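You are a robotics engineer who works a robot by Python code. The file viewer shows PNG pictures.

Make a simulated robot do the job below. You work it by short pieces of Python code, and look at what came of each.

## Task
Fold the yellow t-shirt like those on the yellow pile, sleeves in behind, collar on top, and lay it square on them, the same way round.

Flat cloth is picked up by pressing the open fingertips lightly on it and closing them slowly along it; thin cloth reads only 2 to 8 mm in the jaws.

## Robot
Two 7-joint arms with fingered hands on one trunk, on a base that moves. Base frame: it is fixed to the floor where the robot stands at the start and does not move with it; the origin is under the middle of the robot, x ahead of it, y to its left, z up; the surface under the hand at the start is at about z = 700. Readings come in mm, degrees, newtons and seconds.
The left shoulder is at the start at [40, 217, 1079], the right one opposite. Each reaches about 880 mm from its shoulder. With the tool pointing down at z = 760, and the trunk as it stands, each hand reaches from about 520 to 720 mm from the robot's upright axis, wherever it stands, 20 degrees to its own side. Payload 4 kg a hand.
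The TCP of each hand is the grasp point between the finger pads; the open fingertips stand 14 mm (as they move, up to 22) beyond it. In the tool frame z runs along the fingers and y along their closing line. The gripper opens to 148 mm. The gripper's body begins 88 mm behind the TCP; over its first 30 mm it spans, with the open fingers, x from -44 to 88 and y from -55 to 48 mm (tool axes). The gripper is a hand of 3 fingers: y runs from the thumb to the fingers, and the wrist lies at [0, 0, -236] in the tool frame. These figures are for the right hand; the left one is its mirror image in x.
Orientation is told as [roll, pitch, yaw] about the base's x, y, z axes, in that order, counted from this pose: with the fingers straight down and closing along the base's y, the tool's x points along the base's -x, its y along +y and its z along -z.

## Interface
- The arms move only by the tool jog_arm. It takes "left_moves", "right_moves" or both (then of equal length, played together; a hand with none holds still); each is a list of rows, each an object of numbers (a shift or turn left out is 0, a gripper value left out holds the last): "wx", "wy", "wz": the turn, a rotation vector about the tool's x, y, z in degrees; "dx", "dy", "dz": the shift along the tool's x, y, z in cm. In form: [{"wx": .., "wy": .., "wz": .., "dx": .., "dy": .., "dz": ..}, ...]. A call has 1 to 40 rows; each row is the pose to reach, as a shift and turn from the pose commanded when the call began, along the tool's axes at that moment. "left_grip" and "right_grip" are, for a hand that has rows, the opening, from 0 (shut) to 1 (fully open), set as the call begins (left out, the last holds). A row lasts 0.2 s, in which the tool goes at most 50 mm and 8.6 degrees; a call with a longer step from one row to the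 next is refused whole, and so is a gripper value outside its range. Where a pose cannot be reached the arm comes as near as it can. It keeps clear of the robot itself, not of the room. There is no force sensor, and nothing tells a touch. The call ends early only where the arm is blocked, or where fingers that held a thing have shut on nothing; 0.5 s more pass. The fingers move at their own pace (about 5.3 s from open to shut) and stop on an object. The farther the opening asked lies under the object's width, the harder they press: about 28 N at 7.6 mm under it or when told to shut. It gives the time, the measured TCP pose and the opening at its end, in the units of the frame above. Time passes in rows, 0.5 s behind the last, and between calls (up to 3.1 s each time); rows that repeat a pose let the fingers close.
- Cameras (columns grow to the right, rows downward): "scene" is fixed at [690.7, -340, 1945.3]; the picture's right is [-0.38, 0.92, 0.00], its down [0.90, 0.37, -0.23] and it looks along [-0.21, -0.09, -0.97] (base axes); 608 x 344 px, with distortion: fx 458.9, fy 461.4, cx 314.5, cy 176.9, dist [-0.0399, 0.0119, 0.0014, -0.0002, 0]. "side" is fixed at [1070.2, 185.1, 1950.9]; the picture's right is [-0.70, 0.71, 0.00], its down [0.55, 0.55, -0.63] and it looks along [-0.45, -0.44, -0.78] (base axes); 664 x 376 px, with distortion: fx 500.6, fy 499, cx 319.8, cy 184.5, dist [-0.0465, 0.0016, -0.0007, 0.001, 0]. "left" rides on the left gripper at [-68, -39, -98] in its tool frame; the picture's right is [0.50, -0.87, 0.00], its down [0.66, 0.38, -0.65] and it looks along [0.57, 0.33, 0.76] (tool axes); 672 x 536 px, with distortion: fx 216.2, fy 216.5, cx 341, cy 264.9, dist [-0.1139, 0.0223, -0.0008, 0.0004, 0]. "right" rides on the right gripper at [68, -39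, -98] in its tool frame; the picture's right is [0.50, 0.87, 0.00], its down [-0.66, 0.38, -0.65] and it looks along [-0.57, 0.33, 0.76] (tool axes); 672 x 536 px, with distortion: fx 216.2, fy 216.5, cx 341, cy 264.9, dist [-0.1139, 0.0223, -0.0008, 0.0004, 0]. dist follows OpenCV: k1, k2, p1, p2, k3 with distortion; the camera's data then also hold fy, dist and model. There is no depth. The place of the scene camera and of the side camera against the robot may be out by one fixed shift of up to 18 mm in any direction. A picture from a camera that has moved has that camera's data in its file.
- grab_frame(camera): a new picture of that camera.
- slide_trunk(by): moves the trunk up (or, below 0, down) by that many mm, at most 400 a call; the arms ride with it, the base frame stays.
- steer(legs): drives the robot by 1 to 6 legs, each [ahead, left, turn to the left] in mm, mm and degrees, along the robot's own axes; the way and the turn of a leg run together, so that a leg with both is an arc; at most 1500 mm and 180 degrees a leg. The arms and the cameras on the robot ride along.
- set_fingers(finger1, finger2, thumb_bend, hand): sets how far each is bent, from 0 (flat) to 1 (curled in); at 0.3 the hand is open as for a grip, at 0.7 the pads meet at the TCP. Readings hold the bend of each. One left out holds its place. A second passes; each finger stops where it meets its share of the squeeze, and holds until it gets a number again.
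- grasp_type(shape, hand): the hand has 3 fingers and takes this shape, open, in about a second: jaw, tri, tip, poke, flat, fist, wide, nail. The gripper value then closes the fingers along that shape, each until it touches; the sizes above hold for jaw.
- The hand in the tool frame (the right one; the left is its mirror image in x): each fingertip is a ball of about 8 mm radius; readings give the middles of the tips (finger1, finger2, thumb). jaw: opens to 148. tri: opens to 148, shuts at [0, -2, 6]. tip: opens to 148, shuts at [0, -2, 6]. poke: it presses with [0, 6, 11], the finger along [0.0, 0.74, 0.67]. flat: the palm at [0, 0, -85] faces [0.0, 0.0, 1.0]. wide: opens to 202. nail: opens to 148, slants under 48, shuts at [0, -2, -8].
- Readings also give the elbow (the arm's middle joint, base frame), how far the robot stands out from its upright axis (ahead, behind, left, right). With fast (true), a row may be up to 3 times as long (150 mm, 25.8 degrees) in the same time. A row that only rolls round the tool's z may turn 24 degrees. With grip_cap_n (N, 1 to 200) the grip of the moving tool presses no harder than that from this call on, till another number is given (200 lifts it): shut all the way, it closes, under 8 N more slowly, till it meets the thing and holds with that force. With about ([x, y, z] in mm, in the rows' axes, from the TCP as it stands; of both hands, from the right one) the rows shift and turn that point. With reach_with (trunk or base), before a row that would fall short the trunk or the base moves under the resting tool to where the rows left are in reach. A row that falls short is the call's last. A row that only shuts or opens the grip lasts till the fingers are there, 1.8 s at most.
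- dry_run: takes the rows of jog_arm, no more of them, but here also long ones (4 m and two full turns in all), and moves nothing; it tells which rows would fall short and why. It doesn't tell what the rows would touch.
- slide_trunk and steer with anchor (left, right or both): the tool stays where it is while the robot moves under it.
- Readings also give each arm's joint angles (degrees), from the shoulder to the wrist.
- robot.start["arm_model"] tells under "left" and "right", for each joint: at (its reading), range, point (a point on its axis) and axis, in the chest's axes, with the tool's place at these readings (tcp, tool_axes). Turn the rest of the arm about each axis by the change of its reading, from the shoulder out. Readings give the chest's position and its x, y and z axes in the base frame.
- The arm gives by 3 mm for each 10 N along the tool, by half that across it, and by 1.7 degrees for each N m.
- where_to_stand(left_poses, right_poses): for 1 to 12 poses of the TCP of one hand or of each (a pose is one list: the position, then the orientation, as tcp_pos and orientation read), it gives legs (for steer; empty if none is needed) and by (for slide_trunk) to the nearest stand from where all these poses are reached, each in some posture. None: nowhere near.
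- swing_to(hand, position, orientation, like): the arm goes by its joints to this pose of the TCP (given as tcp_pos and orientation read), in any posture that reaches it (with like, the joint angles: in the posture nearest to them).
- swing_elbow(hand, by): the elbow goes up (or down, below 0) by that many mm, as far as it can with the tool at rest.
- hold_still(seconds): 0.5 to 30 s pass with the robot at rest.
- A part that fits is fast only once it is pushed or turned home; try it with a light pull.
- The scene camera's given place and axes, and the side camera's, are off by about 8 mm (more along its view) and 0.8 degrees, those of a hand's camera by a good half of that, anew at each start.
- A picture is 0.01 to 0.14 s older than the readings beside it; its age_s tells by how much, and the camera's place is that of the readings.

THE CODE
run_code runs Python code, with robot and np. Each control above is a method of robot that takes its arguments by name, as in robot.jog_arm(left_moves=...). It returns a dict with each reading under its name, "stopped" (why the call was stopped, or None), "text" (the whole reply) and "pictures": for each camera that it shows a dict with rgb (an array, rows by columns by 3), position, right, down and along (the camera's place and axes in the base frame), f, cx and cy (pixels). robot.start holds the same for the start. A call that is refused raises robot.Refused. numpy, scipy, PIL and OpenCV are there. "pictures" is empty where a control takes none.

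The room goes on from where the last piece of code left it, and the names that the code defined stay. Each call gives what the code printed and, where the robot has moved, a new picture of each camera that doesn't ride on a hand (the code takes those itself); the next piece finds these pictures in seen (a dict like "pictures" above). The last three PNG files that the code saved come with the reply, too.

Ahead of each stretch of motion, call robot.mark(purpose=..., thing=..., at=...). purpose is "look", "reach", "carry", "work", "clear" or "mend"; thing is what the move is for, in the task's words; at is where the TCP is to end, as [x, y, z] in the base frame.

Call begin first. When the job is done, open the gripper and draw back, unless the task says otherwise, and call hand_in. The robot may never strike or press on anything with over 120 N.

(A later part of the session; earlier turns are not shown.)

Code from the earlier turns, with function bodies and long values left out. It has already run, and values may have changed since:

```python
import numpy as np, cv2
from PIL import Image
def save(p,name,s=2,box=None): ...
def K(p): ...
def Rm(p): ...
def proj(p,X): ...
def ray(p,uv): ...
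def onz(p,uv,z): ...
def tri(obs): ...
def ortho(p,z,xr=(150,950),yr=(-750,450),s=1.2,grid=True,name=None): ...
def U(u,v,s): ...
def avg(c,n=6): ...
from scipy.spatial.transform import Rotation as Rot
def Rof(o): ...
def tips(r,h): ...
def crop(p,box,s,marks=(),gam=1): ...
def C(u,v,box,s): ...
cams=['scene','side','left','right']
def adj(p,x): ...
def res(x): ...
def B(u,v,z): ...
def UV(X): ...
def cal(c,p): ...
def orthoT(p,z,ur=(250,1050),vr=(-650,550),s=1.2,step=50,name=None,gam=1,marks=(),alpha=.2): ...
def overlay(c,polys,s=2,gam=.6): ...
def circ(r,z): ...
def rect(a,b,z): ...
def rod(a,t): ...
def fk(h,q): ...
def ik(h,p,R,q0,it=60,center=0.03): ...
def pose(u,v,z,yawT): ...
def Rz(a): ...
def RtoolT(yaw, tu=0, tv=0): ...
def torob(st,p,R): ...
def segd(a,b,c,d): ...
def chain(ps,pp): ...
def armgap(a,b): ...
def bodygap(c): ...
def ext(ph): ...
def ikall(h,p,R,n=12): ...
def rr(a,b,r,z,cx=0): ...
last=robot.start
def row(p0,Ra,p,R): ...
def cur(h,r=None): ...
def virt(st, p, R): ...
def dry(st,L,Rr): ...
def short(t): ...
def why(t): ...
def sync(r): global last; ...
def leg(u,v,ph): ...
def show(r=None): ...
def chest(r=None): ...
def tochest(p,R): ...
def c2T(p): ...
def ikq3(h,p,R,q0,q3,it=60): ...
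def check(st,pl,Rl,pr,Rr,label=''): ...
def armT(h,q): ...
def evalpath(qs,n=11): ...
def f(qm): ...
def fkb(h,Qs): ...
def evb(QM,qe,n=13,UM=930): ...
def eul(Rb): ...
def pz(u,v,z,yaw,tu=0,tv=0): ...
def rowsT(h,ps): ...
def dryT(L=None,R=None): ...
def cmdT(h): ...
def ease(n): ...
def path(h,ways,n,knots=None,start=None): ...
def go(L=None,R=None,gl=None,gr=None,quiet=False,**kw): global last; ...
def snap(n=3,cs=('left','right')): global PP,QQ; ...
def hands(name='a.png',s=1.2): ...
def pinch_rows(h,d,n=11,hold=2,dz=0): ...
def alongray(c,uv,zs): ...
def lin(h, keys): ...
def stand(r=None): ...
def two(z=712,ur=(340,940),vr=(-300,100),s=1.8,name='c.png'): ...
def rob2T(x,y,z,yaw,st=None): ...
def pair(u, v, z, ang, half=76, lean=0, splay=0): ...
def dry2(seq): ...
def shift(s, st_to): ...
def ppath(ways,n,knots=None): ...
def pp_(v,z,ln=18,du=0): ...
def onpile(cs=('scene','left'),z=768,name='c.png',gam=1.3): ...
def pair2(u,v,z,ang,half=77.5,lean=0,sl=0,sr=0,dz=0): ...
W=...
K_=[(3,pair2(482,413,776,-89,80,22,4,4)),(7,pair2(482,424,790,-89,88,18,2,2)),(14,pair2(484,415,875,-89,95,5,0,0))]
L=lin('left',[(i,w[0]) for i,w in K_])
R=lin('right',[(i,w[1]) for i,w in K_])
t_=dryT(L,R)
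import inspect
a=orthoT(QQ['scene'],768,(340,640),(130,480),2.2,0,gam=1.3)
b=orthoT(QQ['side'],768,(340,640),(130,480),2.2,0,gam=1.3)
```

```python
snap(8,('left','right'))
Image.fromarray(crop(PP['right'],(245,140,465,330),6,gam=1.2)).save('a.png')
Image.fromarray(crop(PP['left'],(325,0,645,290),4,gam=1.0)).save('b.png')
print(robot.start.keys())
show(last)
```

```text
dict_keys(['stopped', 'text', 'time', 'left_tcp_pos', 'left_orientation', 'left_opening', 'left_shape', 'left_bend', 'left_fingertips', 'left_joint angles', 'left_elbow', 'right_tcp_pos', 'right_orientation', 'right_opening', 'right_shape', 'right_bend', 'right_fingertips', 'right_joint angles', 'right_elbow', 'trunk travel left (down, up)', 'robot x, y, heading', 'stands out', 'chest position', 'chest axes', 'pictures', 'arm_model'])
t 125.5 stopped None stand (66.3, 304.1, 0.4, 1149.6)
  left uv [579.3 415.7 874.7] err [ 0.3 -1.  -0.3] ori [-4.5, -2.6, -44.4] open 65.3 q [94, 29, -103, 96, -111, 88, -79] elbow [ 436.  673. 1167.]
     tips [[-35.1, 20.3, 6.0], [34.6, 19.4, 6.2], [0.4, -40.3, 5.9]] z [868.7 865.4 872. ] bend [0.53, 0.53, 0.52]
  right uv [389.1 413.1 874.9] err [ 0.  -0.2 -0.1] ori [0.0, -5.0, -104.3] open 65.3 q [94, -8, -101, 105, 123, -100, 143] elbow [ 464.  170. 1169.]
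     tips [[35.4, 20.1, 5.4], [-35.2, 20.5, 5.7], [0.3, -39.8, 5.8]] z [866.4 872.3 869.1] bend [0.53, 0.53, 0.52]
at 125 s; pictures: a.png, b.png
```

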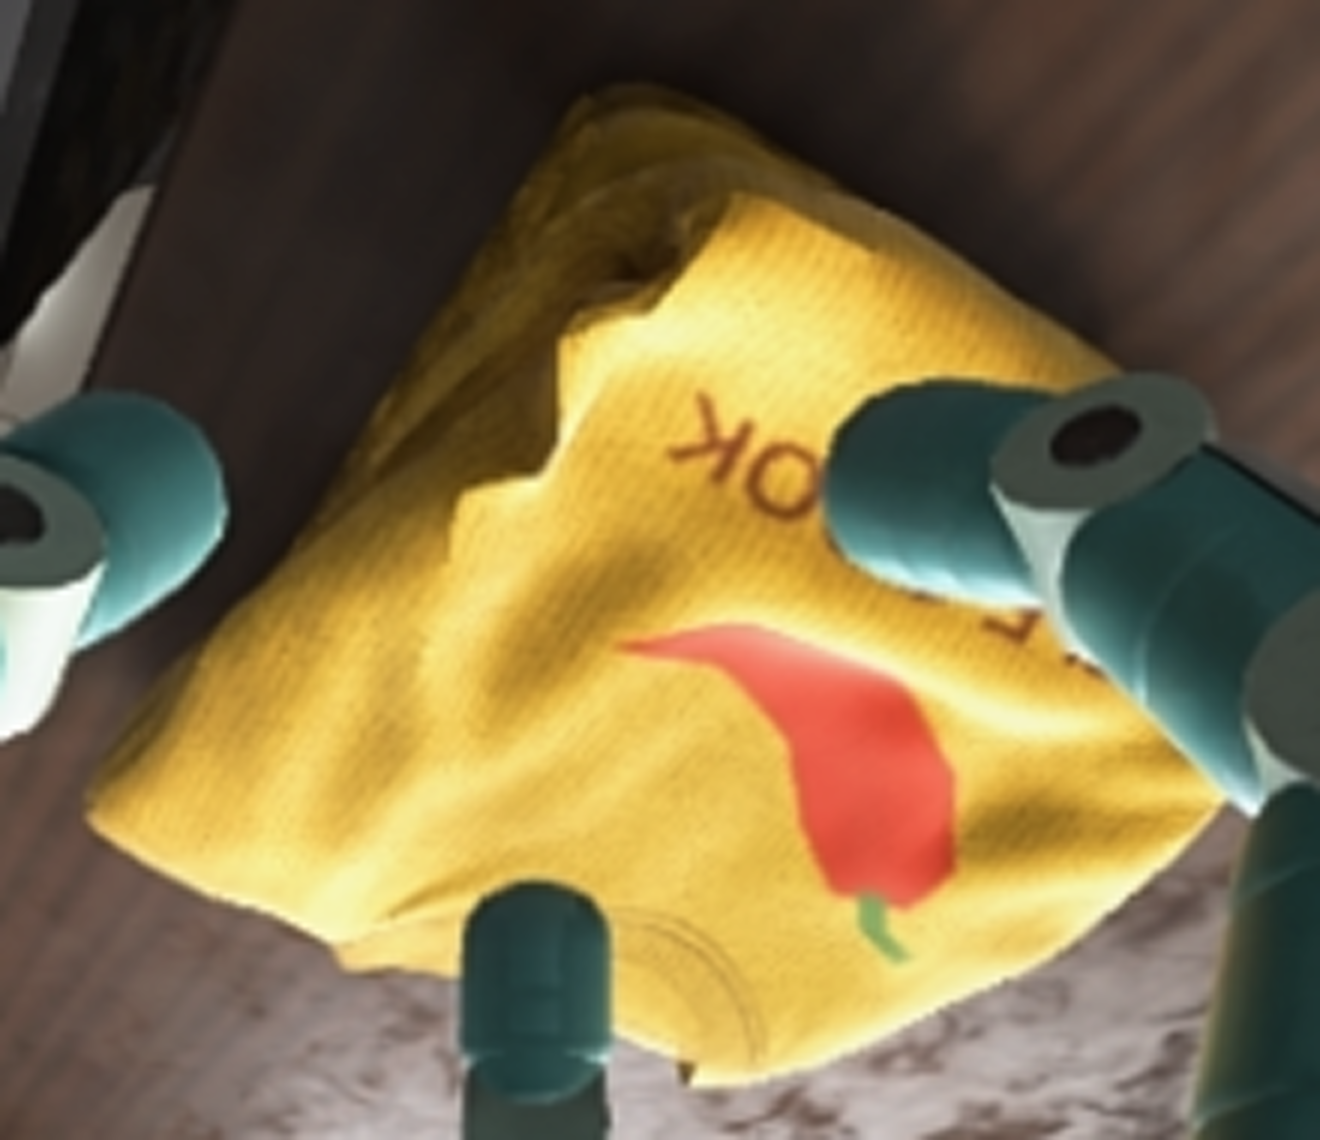

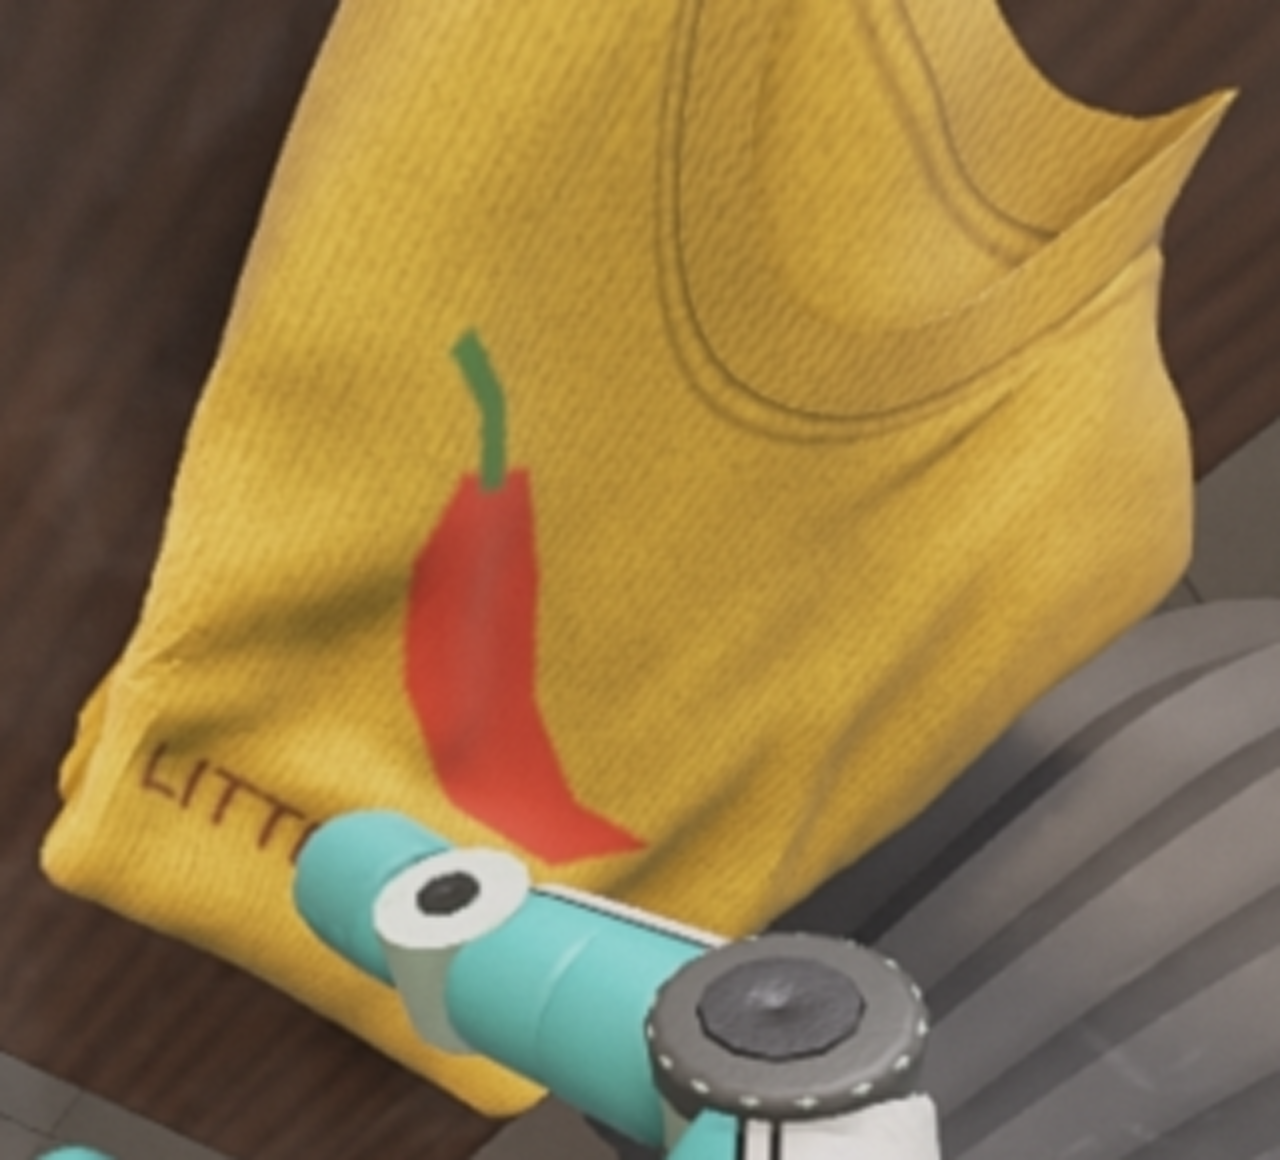

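```python
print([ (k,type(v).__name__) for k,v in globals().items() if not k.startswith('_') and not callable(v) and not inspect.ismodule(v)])
S0={c:cal(c,robot.start['pictures'][c]) for c in ('scene','side')}
a=orthoT(S0['scene'],705,(280,1020),(-600,480),1.4,50)
Image.fromarray(a).save('a.png')
print(last['stands out'],last['trunk travel left (down, up)'])
print(robot.start['arm_model']['right'])
import os; print(os.listdir('.'))
```

```text
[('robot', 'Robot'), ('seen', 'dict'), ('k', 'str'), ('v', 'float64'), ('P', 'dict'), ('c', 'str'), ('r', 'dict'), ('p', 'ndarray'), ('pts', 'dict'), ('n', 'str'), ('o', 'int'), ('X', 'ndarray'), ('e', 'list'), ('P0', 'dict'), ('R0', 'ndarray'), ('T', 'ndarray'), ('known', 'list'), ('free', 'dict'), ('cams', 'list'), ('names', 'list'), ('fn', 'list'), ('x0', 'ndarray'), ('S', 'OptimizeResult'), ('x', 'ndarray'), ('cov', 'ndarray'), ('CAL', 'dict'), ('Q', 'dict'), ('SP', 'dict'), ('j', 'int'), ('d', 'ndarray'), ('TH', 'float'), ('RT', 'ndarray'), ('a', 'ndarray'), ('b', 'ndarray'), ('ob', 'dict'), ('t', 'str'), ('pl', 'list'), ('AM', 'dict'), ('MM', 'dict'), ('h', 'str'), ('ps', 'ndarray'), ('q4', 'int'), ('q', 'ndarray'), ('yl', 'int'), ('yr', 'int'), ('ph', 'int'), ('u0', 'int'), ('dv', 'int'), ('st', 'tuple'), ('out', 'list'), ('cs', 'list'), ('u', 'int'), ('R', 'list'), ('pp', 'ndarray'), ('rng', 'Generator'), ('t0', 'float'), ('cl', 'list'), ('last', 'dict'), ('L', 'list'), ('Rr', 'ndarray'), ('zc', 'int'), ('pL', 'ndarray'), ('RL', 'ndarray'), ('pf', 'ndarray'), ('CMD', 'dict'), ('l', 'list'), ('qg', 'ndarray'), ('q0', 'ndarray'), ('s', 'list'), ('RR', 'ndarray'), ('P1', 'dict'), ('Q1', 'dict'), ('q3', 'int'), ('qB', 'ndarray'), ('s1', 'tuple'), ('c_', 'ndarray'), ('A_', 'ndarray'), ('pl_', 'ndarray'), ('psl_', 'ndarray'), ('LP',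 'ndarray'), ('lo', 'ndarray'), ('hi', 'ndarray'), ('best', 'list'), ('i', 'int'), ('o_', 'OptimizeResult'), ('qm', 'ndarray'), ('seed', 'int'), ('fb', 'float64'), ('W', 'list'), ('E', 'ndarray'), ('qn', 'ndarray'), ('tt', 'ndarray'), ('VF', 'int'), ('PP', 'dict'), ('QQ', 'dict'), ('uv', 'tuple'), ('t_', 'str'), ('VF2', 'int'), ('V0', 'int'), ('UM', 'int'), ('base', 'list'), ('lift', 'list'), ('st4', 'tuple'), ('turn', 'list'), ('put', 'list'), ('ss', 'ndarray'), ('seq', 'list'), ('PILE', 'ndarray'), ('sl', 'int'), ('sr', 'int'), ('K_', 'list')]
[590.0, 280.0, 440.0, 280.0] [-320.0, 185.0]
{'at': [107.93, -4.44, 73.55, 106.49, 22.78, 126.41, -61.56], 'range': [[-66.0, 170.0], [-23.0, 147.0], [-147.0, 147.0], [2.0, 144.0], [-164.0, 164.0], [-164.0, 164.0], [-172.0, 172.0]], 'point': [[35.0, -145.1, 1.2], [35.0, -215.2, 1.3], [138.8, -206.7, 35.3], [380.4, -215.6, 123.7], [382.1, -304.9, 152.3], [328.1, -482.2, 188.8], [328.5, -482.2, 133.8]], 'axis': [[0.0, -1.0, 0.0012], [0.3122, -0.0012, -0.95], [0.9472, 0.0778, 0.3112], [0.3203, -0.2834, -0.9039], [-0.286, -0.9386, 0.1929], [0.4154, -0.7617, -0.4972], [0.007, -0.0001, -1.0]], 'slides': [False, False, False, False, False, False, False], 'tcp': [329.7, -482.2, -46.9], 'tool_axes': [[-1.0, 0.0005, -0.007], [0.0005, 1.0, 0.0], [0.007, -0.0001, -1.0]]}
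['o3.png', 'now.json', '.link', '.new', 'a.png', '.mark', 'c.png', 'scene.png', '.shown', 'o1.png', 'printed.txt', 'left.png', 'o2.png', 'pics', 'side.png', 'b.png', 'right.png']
at 125 s; pictures: a.png
```

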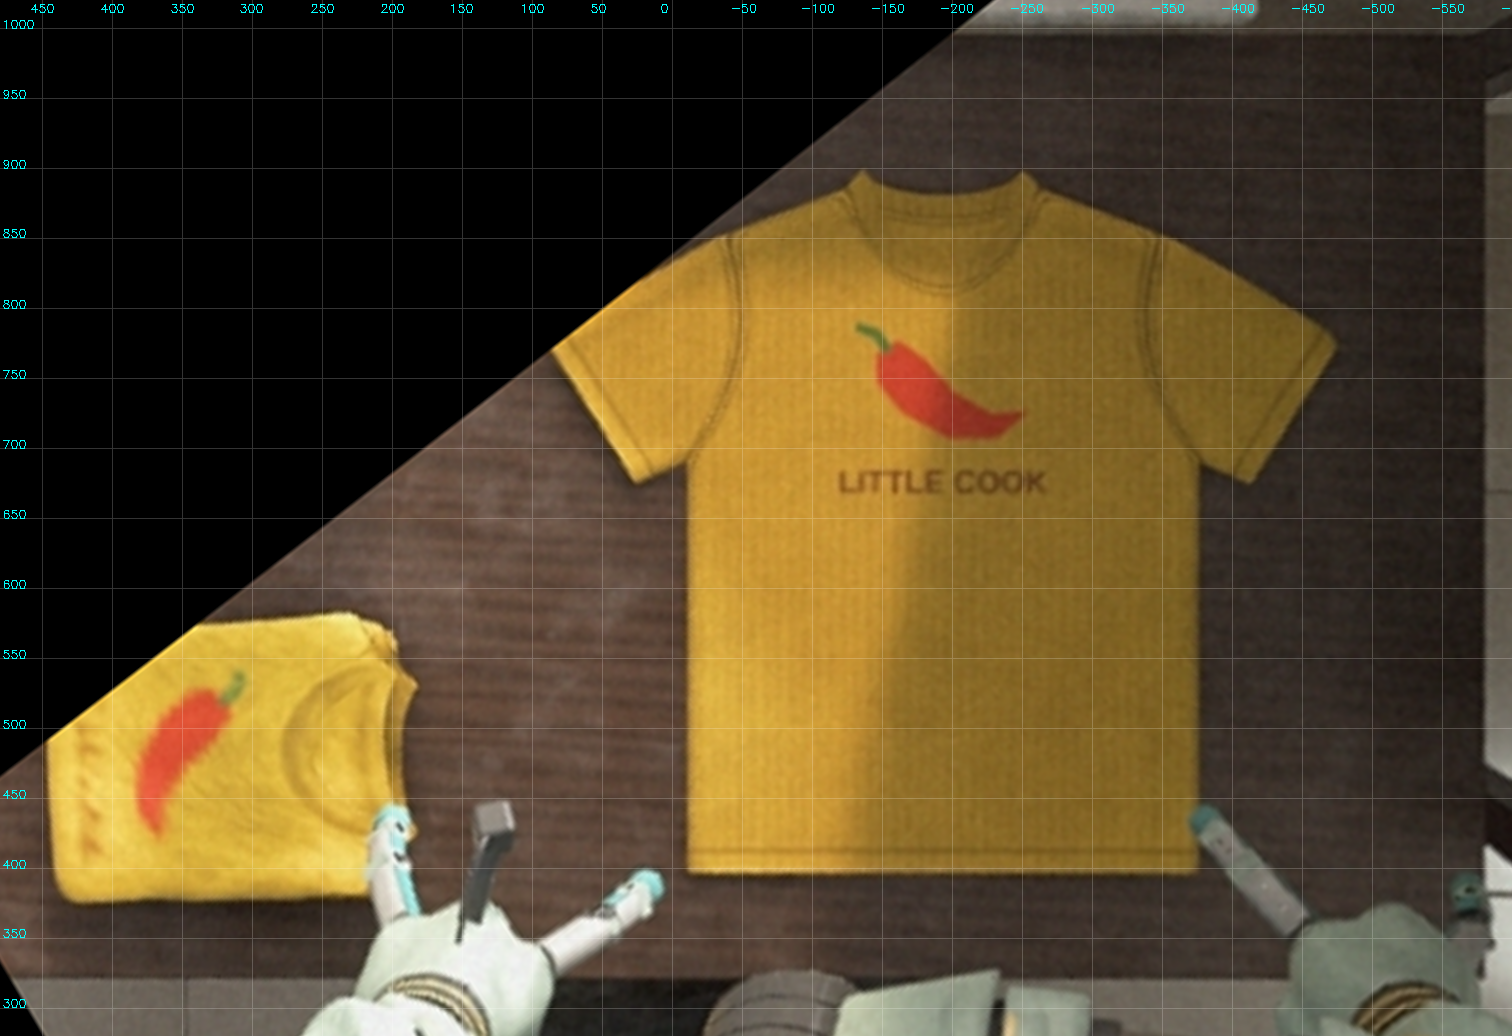

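```python
PL0,PR0=QQ['left'],QQ['right']
print(UV(PL0['position']),UV(PR0['position']))
for tu,tv in ((-20,-15),(-15,-15),(-15,-20),(-20,-25),(-10,-15),(-25,-20)):
    L=[pz(600,260,860,-10,tu/2,tv/2),pz(612,225,810,0,tu,tv),pz(605,225,755,0,tu,tv),pz(585,240,765,0,tu,tv),pz(540,300,880,0,tu/2,tv),pz(495,345,905,0,0,-20)]
    print(tu,tv,dryT(L))
for yaw in (60,):
    R=[pz(400,280,880,-15,0,10),pz(440,160,850,yaw,0,20),pz(470,240,765,yaw,0,20),pz(545,310,775,yaw+25,0,20)]
    print(dryT(None,R))
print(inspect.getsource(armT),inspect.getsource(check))
```

```text
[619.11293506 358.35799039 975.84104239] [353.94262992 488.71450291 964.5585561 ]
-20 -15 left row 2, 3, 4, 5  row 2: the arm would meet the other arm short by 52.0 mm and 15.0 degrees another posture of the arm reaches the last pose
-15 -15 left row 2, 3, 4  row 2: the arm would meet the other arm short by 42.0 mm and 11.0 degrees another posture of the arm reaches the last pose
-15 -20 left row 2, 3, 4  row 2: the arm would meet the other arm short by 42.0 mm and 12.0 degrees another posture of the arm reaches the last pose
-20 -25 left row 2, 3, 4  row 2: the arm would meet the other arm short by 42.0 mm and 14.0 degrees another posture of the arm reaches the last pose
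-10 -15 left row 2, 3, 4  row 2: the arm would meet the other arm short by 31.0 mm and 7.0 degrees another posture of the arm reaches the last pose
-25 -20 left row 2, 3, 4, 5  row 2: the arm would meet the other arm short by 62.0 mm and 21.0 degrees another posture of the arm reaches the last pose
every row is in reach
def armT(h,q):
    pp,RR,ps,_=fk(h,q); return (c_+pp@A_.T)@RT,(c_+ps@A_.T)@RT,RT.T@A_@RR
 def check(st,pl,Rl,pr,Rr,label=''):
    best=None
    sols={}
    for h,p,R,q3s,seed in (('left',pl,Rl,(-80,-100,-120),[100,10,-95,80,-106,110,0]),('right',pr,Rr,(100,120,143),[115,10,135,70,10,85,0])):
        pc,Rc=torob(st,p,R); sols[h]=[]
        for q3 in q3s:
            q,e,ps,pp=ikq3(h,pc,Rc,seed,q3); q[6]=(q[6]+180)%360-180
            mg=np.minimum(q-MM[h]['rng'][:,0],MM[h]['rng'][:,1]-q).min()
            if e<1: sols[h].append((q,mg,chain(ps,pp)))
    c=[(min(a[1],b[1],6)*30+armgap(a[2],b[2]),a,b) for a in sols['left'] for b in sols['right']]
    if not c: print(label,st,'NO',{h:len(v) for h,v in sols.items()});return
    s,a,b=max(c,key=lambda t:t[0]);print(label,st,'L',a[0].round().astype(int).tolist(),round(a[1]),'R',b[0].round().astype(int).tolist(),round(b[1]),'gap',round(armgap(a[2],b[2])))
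at 125 s; pictures: scene, side
```

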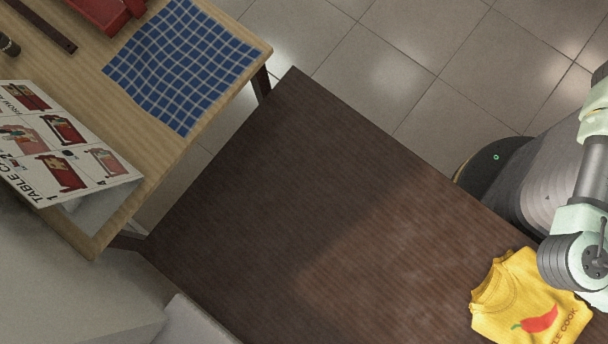

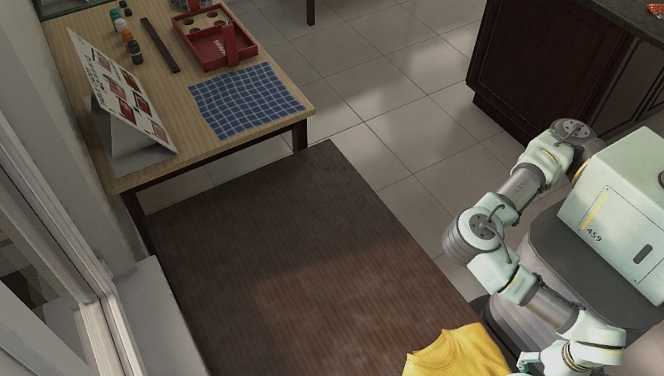

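```python
Rw=pz(420,110,850,60,5,22)
for tu,tv in ((-20,-15),(-15,-15),(-15,-20),(-20,-25),(-10,-15),(-25,-20)):
    L=[pz(590,380,870,-20,0,-5),pz(600,300,860,-10,tu/2,tv/2),pz(612,225,810,0,tu,tv),pz(605,225,750,0,tu,tv),pz(585,240,765,0,tu,tv),pz(540,300,880,0,tu/2,tv),pz(495,345,905,0,0,-20),pz(495,345,905,0,0,-20),pz(495,345,905,0,0,-20)]
    R=[pz(395,260,880,-15,0,10),Rw,Rw,Rw,Rw,Rw,Rw,pz(470,240,755,60,0,20),pz(545,310,765,85,0,20)]
    print(tu,tv,dryT(L,R))
```

```text
-20 -15 left row 4  row 4: the arm is stretched short by 20.0 mm and 0.0 degrees another posture of the arm reaches the last pose
-15 -15 every row is in reach
-15 -20 every row is in reach
-20 -25 every row is in reach
-10 -15 every row is in reach
-25 -20 left row 3, 4  row 3: the arm is stretched short by 9.0 mm and 2.0 degrees another posture of the arm reaches the last pose
at 125 s; pictures: scene, side
```

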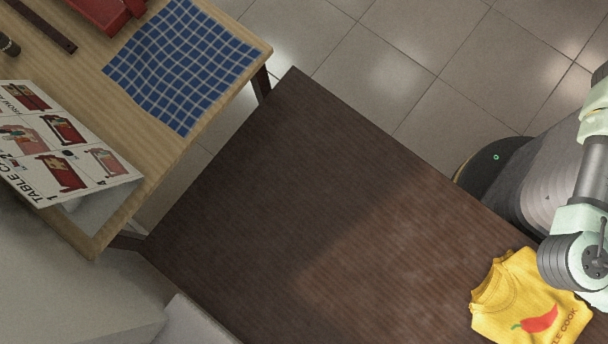

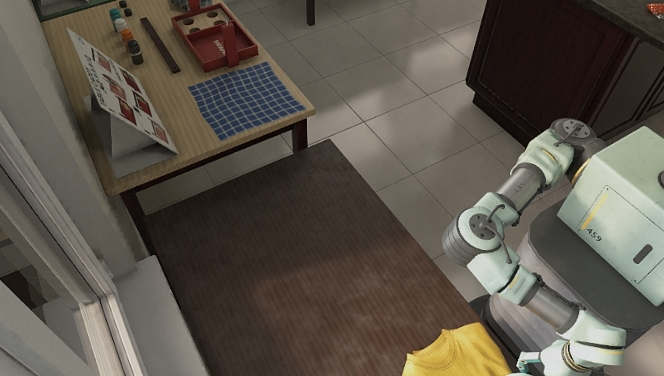

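```python
n=26
L=path('left',[pz(592,350,868,-18,-4,-6),pz(608,232,822,0,-15,-15)],n,[0,.5,1])
R=path('right',[pz(395,250,872,-22,0,8),pz(440,135,820,60,0,22)],n,[0,.45,1])
def steps(h,ps):
    W=[cmdT(h)]+ps
    return round(max(np.linalg.norm(a[0]-b[0]) for a,b in zip(W,W[1:])),1),round(max(np.degrees(Rot.from_matrix(a[1]@b[1].T).magnitude()) for a,b in zip(W,W[1:])),1)
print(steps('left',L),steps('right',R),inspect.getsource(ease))
t=dryT(L,R);print(t)
if steps('right',R)[1]<8.5 and 'every' in t:
    robot.mark(purpose='mend',thing="yellow t-shirt's far shoulder, to get at the sleeve that slid out",at=B(608,232,822).tolist())
    go(L,R)
    snap(6,('left','right','scene','side'));PL1,PR1=QQ['left'],QQ['right']
    save(PP['left'],'a.png',2);save(PP['right'],'b.png',2)
```

```text
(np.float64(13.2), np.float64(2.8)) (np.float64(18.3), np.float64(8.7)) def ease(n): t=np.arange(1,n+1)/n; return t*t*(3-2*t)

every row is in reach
at 125 s; pictures: scene, side
```

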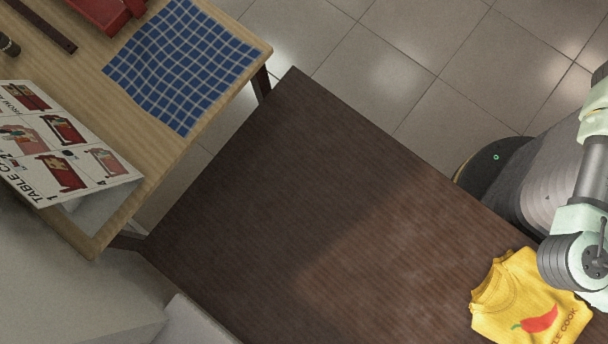

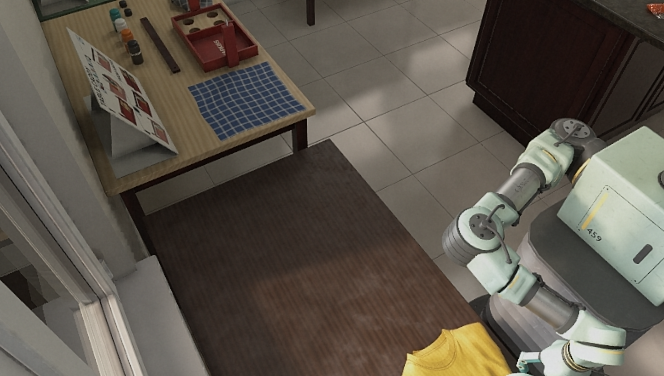

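```python
n=28
L=path('left',[pz(592,350,868,-18,-4,-6),pz(608,232,822,0,-15,-15)],n,[0,.5,1])
R=path('right',[pz(395,250,872,-22,0,8),pz(440,135,820,60,0,22)],n,[0,.45,1])
t=dryT(L,R);print(t,steps('right',R))
if steps('right',R)[1]<8.5 and 'every' in t:
    robot.mark(purpose='mend',thing="yellow t-shirt's far shoulder, to get at the sleeve that slid out",at=B(608,232,822).tolist())
    go(L,R)
    snap(6,('left','right','scene','side'));PL1,PR1=QQ['left'],QQ['right']
    save(PP['left'],'a.png',2);save(PP['right'],'b.png',2)
```

```text
every row is in reach (np.float64(17.0), np.float64(8.1))
t 132.4 stopped None stand (66.1, 301.2, 0.4, 1149.2)
  left uv [607.8 230.9 821.9] err [-0.2 -1.1 -0.1] ori [-14.9, 14.9, -15.4] open 65.3 q [82, -1, -97, 49, -98, 93, -70] elbow [ 464.  485. 1096.]
     tips [[-35.1, 20.3, 6.0], [34.6, 19.4, 6.2], [0.4, -40.3, 5.9]] z [802.2 820.2 826.5] bend [0.53, 0.53, 0.52]
  right uv [439.8 134.6 820. ] err [-0.2 -0.4  0. ] ori [11.4, -18.9, 42.8] open 65.3 q [49, 54, -60, 128, 106, -95, -56] elbow [ 298. -192. 1007.]
     tips [[35.4, 20.1, 5.4], [-35.2, 20.5, 5.7], [0.3, -39.8, 5.8]] z [807.3 829.9 807.1] bend [0.53, 0.53, 0.52]
at 132 s; pictures: scene, side, a.png, b.png
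```

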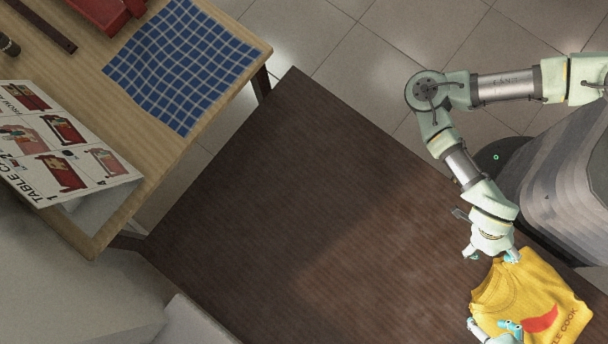

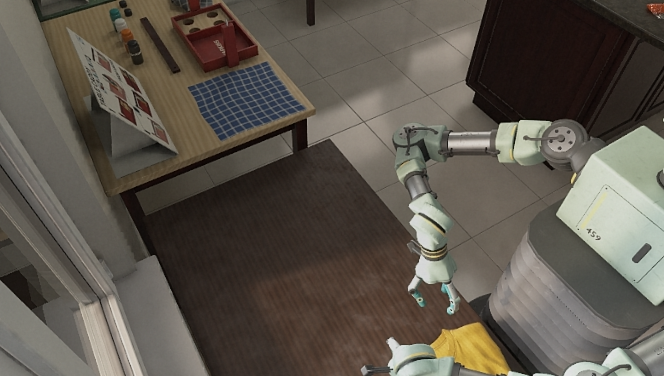

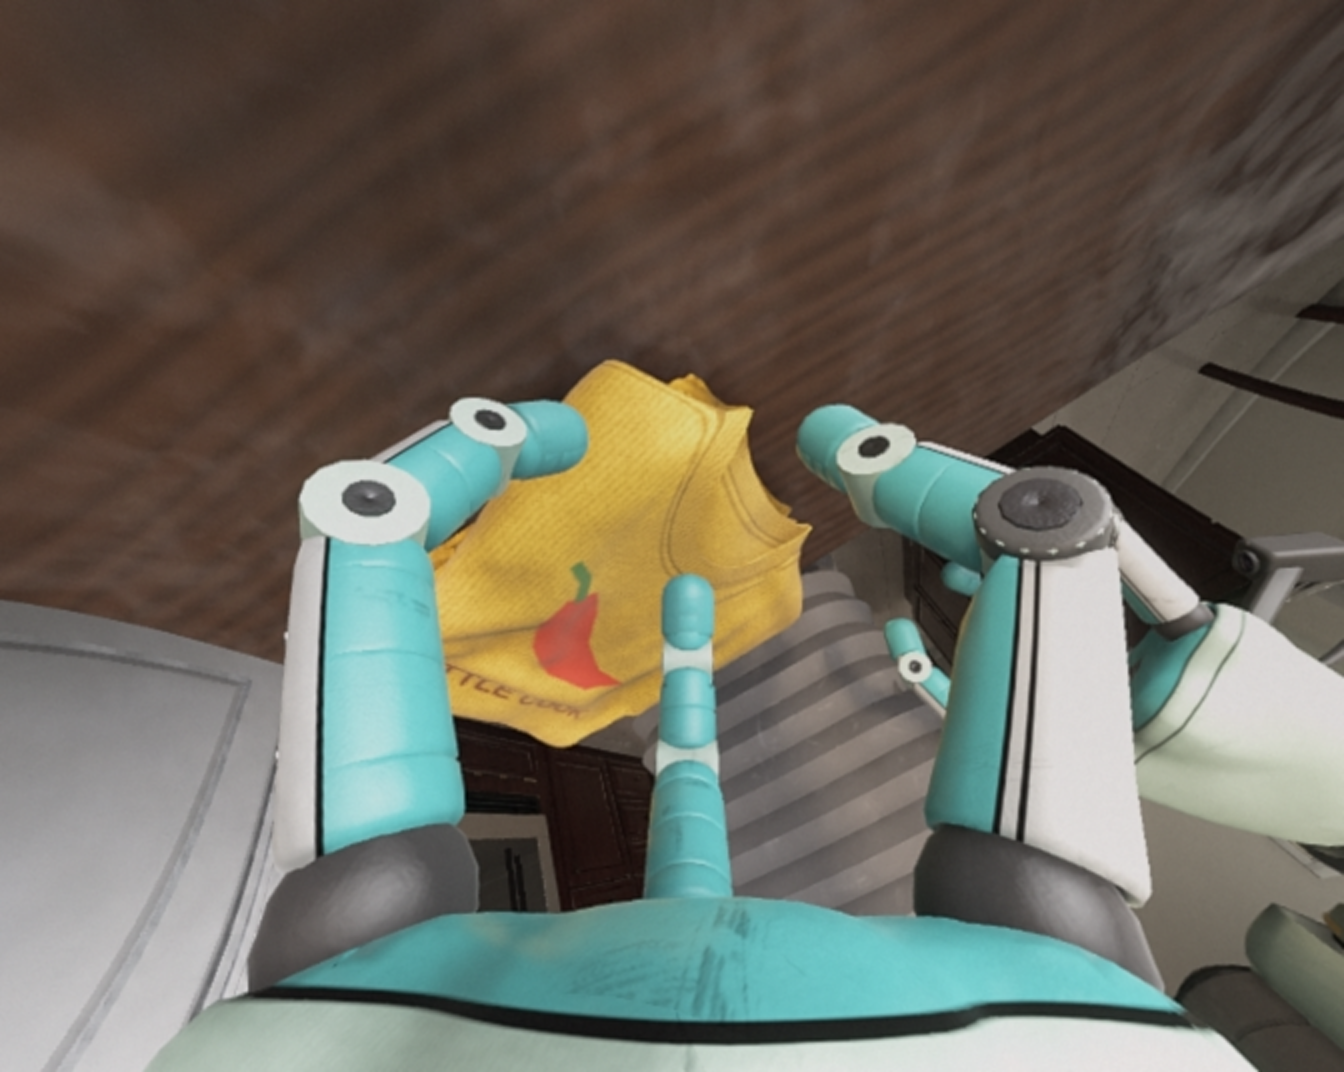

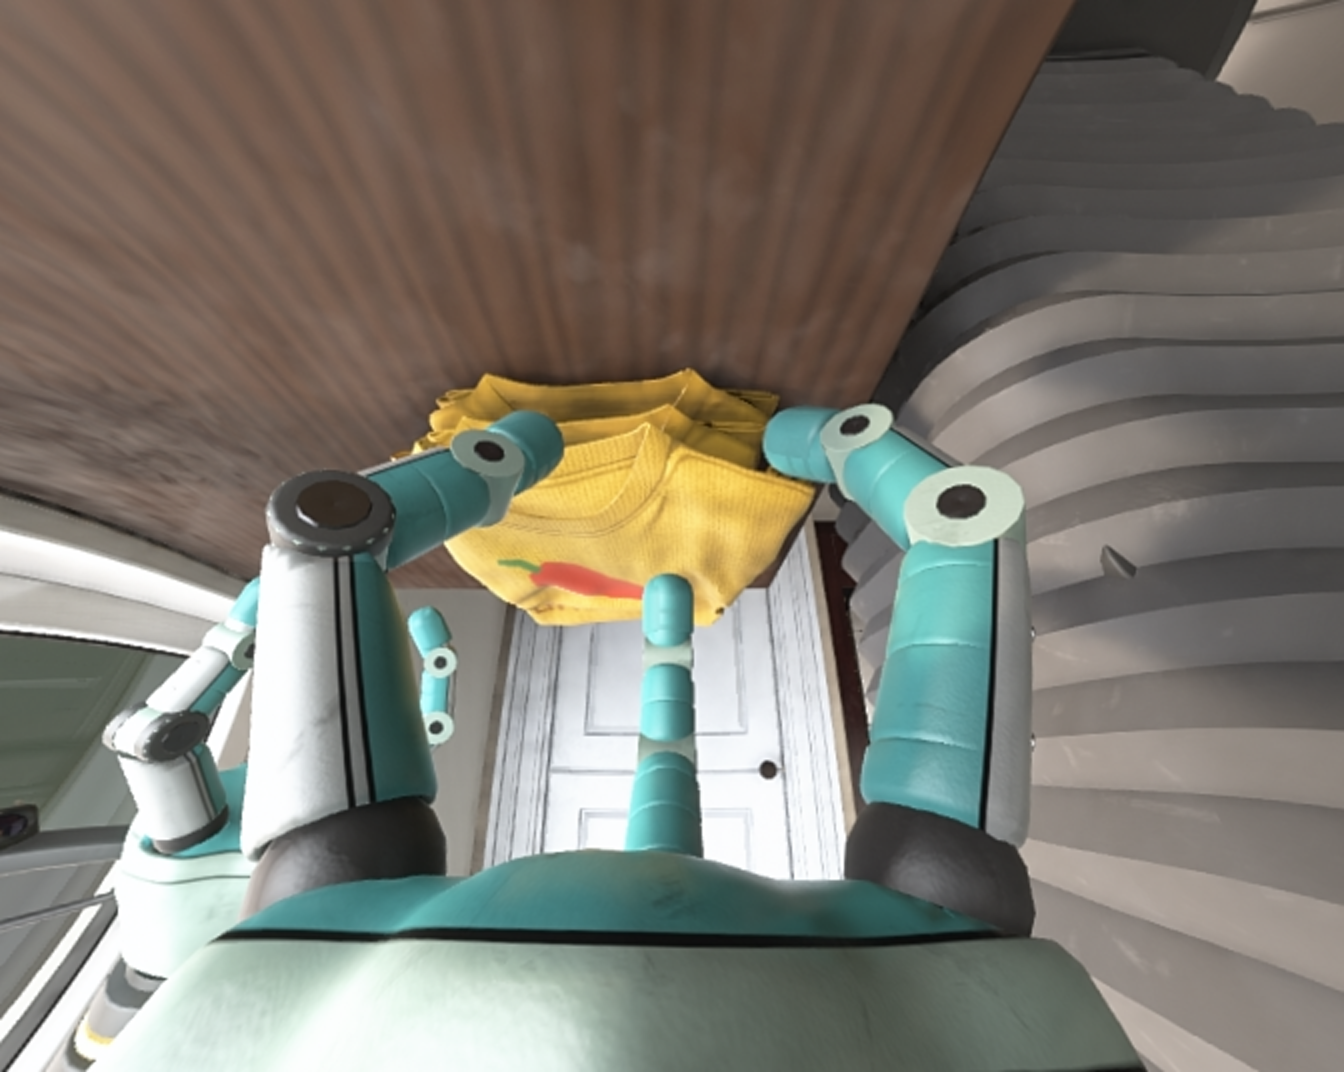

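```python
Image.fromarray(crop(PP['left'],(210,165,420,385),6,gam=1.2)).save('a.png')
im=crop(PP['right'],(190,175,430,325),6,gam=1.2);Image.fromarray(im[::-1,::-1]).save('b.png')
Image.fromarray(crop(PP['scene'],(455,235,605,344),8,gam=1.2)).save('c.png')
print(UV(PL1['position']),UV(PR1['position']))
```

```text
[698.7171281  218.19912602 903.2488057 ] [434.73089786  28.14598    880.52879274]
at 132 s; pictures: a.png, b.png, c.png
```

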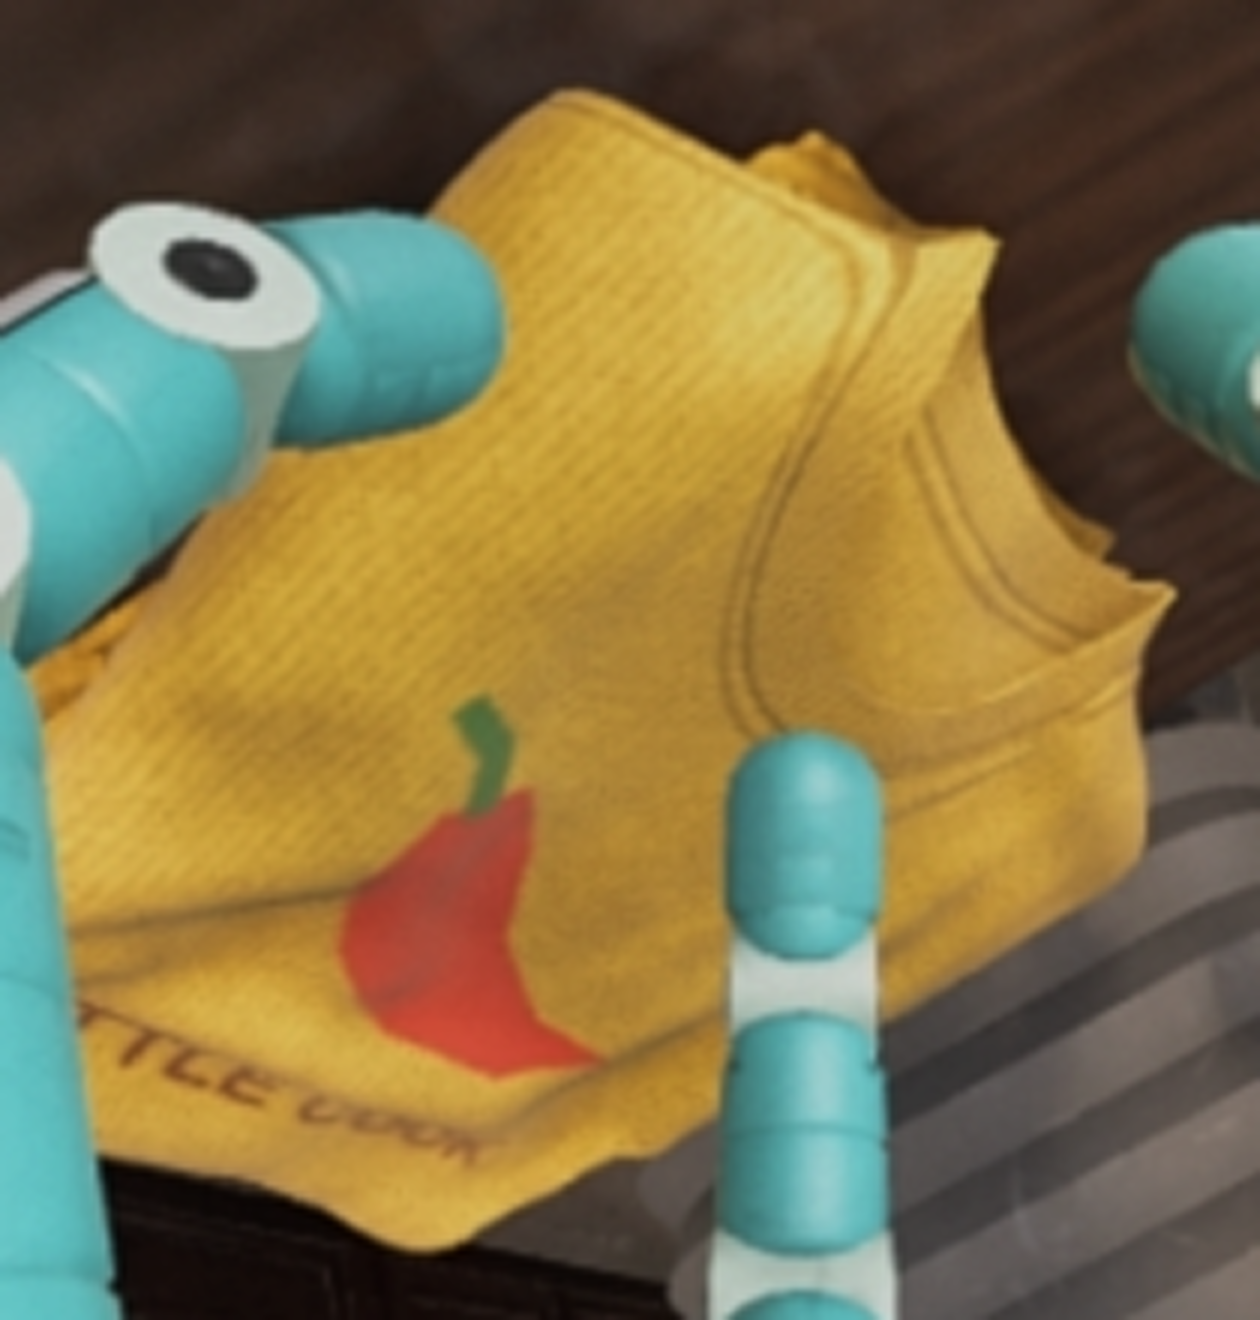

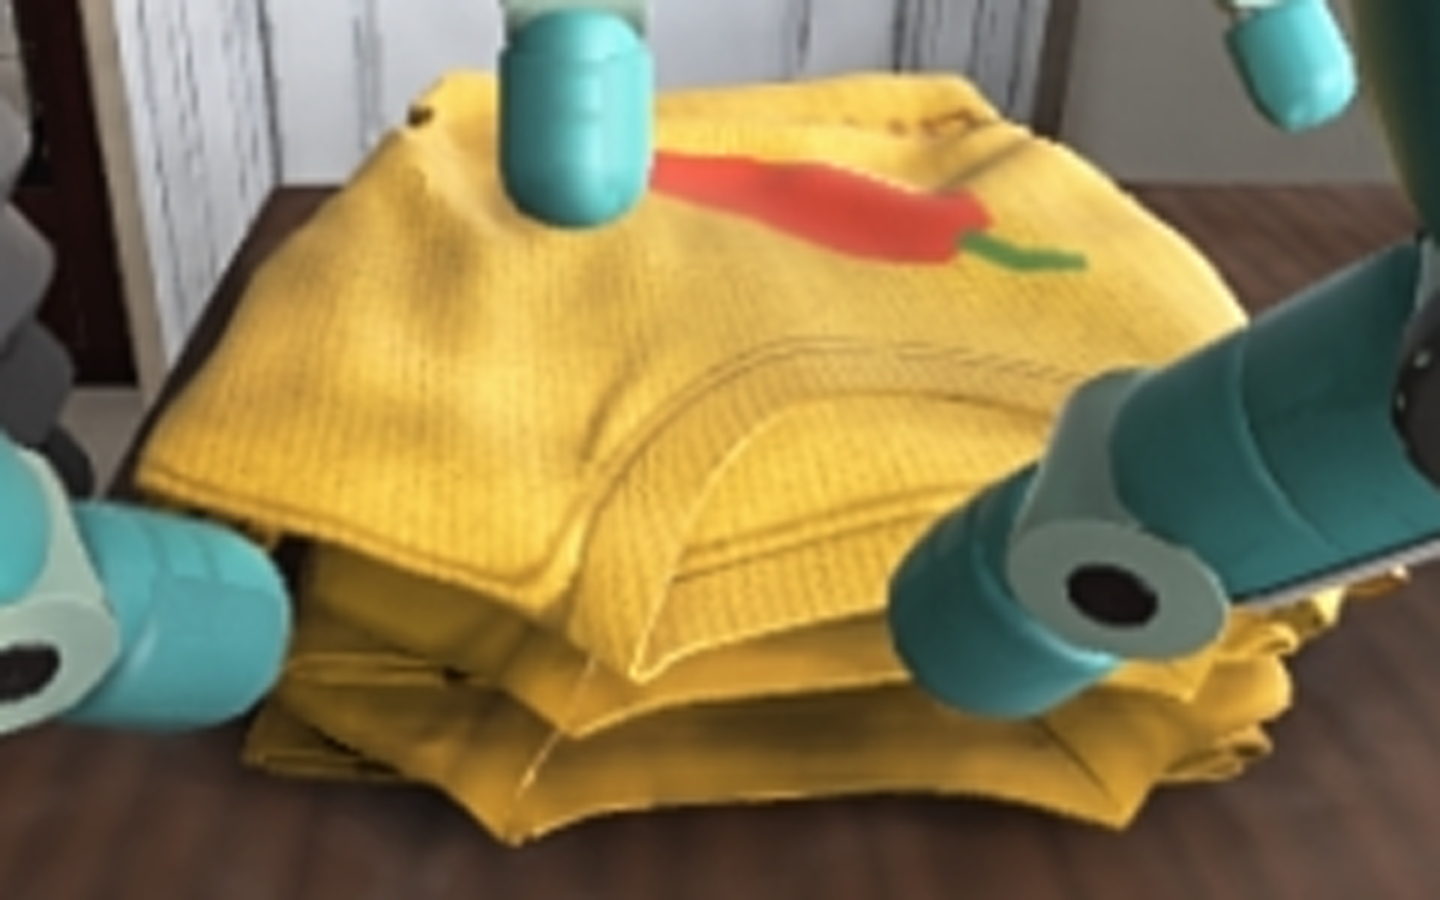

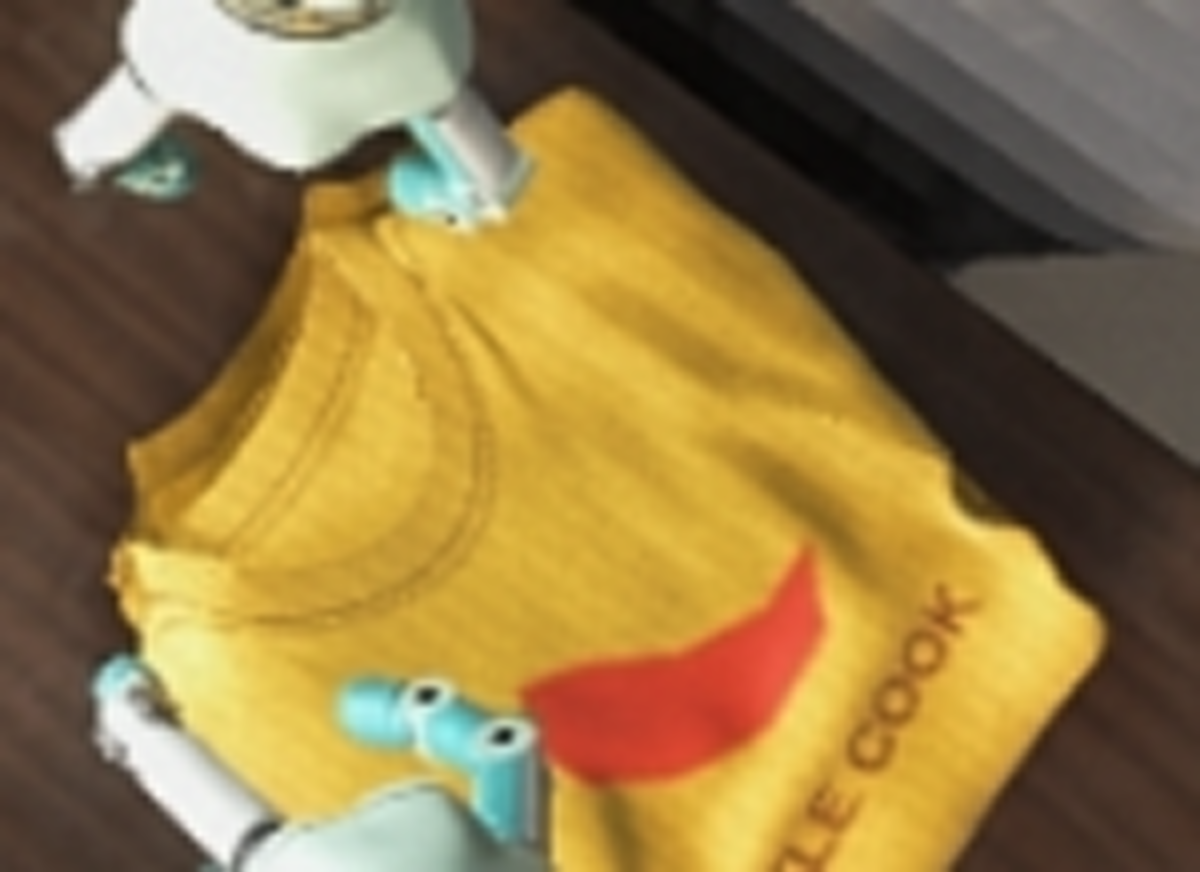

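```python
def pl1(x,y): return (PL1,(210+(x+.5)/6-.5,165+(y+.5)/6-.5))
def pr1(x,y): return (PR1,(190+(1439-x+.5)/6-.5,175+(899-y+.5)/6-.5))
def pl0(x,y): return (PL0,(325+(x+.5)/4-.5,(y+.5)/4-.5))
SC1=QQ['scene']
def sc1(x,y): return (SC1,(455+(x+.5)/8-.5,235+(y+.5)/8-.5))
F={'near collar tip':[pl1(1174,592),pr1(638,680),pl0(1238,90),sc1(312,235)],
'far collar tip':[pl1(998,238),sc1(118,550)],
'stem tip':[pl1(468,703),pr1(1085,260),pl0(462,338)],
'chili tip':[pl1(603,1062),pl0(648,846),sc1(812,537)],
'chili corner':[pl1(530,788),pl0(527,470),pr1(950,262),sc1(522,692)],
'near corner':[pr1(135,478),sc1(572,88),pl0(1190,570)],
'pile top near tip':[pr1(572,738),sc1(305,190)],
'pile top far tip':[pr1(1192,700),sc1(128,447)],
}
for k,o in F.items():
    X,e=tri(o);print(k,UV(X).round(1),e)
for nm,p in (('far corner',(568,90)),('seam',(835,240)),('nose',(470,165))):
    print(nm,[UV(onz(*pl1(*p),z)).round() for z in (730,740,750,760)])
# plane sweep between the two left pictures
from scipy.ndimage import gaussian_filter as gf
def gray(p,z,ur,vr,s):
    im=orthoT(p,z,ur,vr,s,0).astype(np.float32).mean(2); return im
ur=(440,640);vr=(170,440);zs=np.arange(725,795,1.);sc=[]
for z in zs:
    a=gray(PL0,z,ur,vr,1.5);b=gray(PL1,z,ur,vr,1.5)
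    a=gf(a,1)-gf(a,4);b=gf(b,1)-gf(b,4)
    sc.append(gf(a*b,9)/np.sqrt(gf(a*a,9)*gf(b*b,9)+1e-3))
sc=np.array(sc);Z=zs[sc.argmax(0)];Cf=sc.max(0)
print('v  ',list(range(400,210,-20)))
for u in range(610,450,-15):
    print(u,' '.join('%3d(%1d)'%(Z[int((ur[1]-u)*1.5),int((vr[1]-v)*1.5)],Cf[int((ur[1]-u)*1.5),int((vr[1]-v)*1.5)]*10) for v in range(400,210,-20)))
```

```text
near collar tip [448.8 181.6 745.7] [0.7, 1.2, 0.4, 0.9]
far collar tip [565.6 187.  748.1] [1.1, 1.1]
stem tip [559.2 295.  767. ] [0.8, 0.2, 0.8]
chili tip [437.1 347.7 770.4] [2.8, 1.8, 1.9]
chili corner [529.  303.2 763.4] [1.1, 0.5, 1.5, 1.7]
near corner [363.1 218.  758.5] [0.7, 1.1, 0.6]
pile top near tip [438.3 171.8 743.3] [1.4, 1.4]
pile top far tip [536.5 173.6 744.2] [2.0, 2.0]
far corner [array([614., 230., 730.]), array([619., 230., 740.]), array([624., 229., 750.]), array([629., 228., 760.])]
seam [array([567., 209., 730.]), array([575., 209., 740.]), array([583., 210., 750.]), array([590., 210., 760.])]
nose [array([614., 248., 730.]), array([619., 246., 740.]), array([623., 244., 750.]), array([628., 243., 760.])]
v   [400, 380, 360, 340, 320, 300, 280, 260, 240, 220]
610 777(0) 729(0) 725(3) 743(2) 744(5) 794(1) 744(1) 767(2) 734(0) 741(0)
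595 772(0) 777(0) 750(4) 752(4) 744(7) 771(2) 766(2) 789(1) 736(1) 736(0)
580 794(2) 777(0) 744(3) 750(5) 744(4) 732(2) 761(1) 790(1) 742(1) 758(0)
565 787(1) 770(2) 772(5) 770(3) 760(2) 768(5) 768(2) 762(2) 762(1) 725(0)
550 786(1) 756(5) 770(4) 771(5) 770(5) 769(7) 768(4) 769(4) 746(2) 745(1)
535 764(3) 769(5) 767(3) 769(4) 770(7) 766(5) 761(3) 764(7) 734(2) 750(1)
520 766(3) 730(1) 772(7) 773(6) 776(8) 768(5) 761(3) 762(8) 759(2) 775(2)
505 790(3) 767(2) 771(7) 768(6) 772(6) 761(2) 761(3) 761(6) 758(4) 748(3)
490 790(3) 725(5) 771(7) 766(8) 764(4) 763(1) 726(1) 755(1) 773(2) 747(2)
475 776(1) 779(3) 771(6) 767(8) 764(4) 782(1) 794(1) 751(1) 771(2) 751(3)
460 792(4) 753(2) 771(4) 769(5) 769(3) 767(2) 764(1) 762(3) 760(6) 749(2)
at 132 s; pictures: none, as the robot has not moved
```

```python
X,e=tri([pl1(568,90),pr1(1408,573)]);print('far corner',UV(X).round(1),e)
for nm,p,zs_ in (('pile top corner',(1292,690),(715,722,730)),('pile low corner',(1272,745),(703,710)),('x',(1295,640),(725,735,745)),('y',(1340,610),(725,735,745)),('low near corner',(245,762),(703,710)),('top near corner',(280,672),(722,730)),('low tips',(1125,825),(715,725)),('low tips',(515,840),(715,725))):
    print(nm,[UV(onz(*pr1(*p),z)).round() for z in zs_])
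print([UV(onz(*pl1(815,133),z)).round() for z in (703,710,720,730,740)])
a=orthoT(S0['scene'],728,(340,640),(130,480),2.2,20,gam=1.3);b=orthoT(S0['side'],728,(340,640),(130,480),2.2,20,gam=1.3)
Image.fromarray(np.hstack([a,b])).save('a.png')
Image.fromarray(crop(PP['right'],(190,185,260,250),14,gam=.9)[::-1,::-1]).save('b.png')
```

```text
far corner [612.2 230.6 725.6] [0.1, 0.1]
pile top corner [array([578., 209., 715.]), array([572., 201., 722.]), array([565., 193., 730.])]
pile low corner [array([577., 207., 703.]), array([571., 200., 710.])]
x [array([577., 212., 725.]), array([568., 200., 735.]), array([559., 188., 745.])]
y [array([591., 220., 725.]), array([581., 208., 735.]), array([571., 196., 745.])]
low near corner [array([379., 206., 703.]), array([382., 199., 710.])]
top near corner [array([387., 210., 722.]), array([390., 200., 730.])]
low tips [array([532., 178., 715.]), array([527., 169., 725.])]
low tips [array([431., 177., 715.]), array([431., 168., 725.])]
[array([569., 201., 703.]), array([574., 202., 710.]), array([580., 202., 720.]), array([586., 203., 730.]), array([593., 204., 740.])]
at 132 s; pictures: a.png, b.png
```

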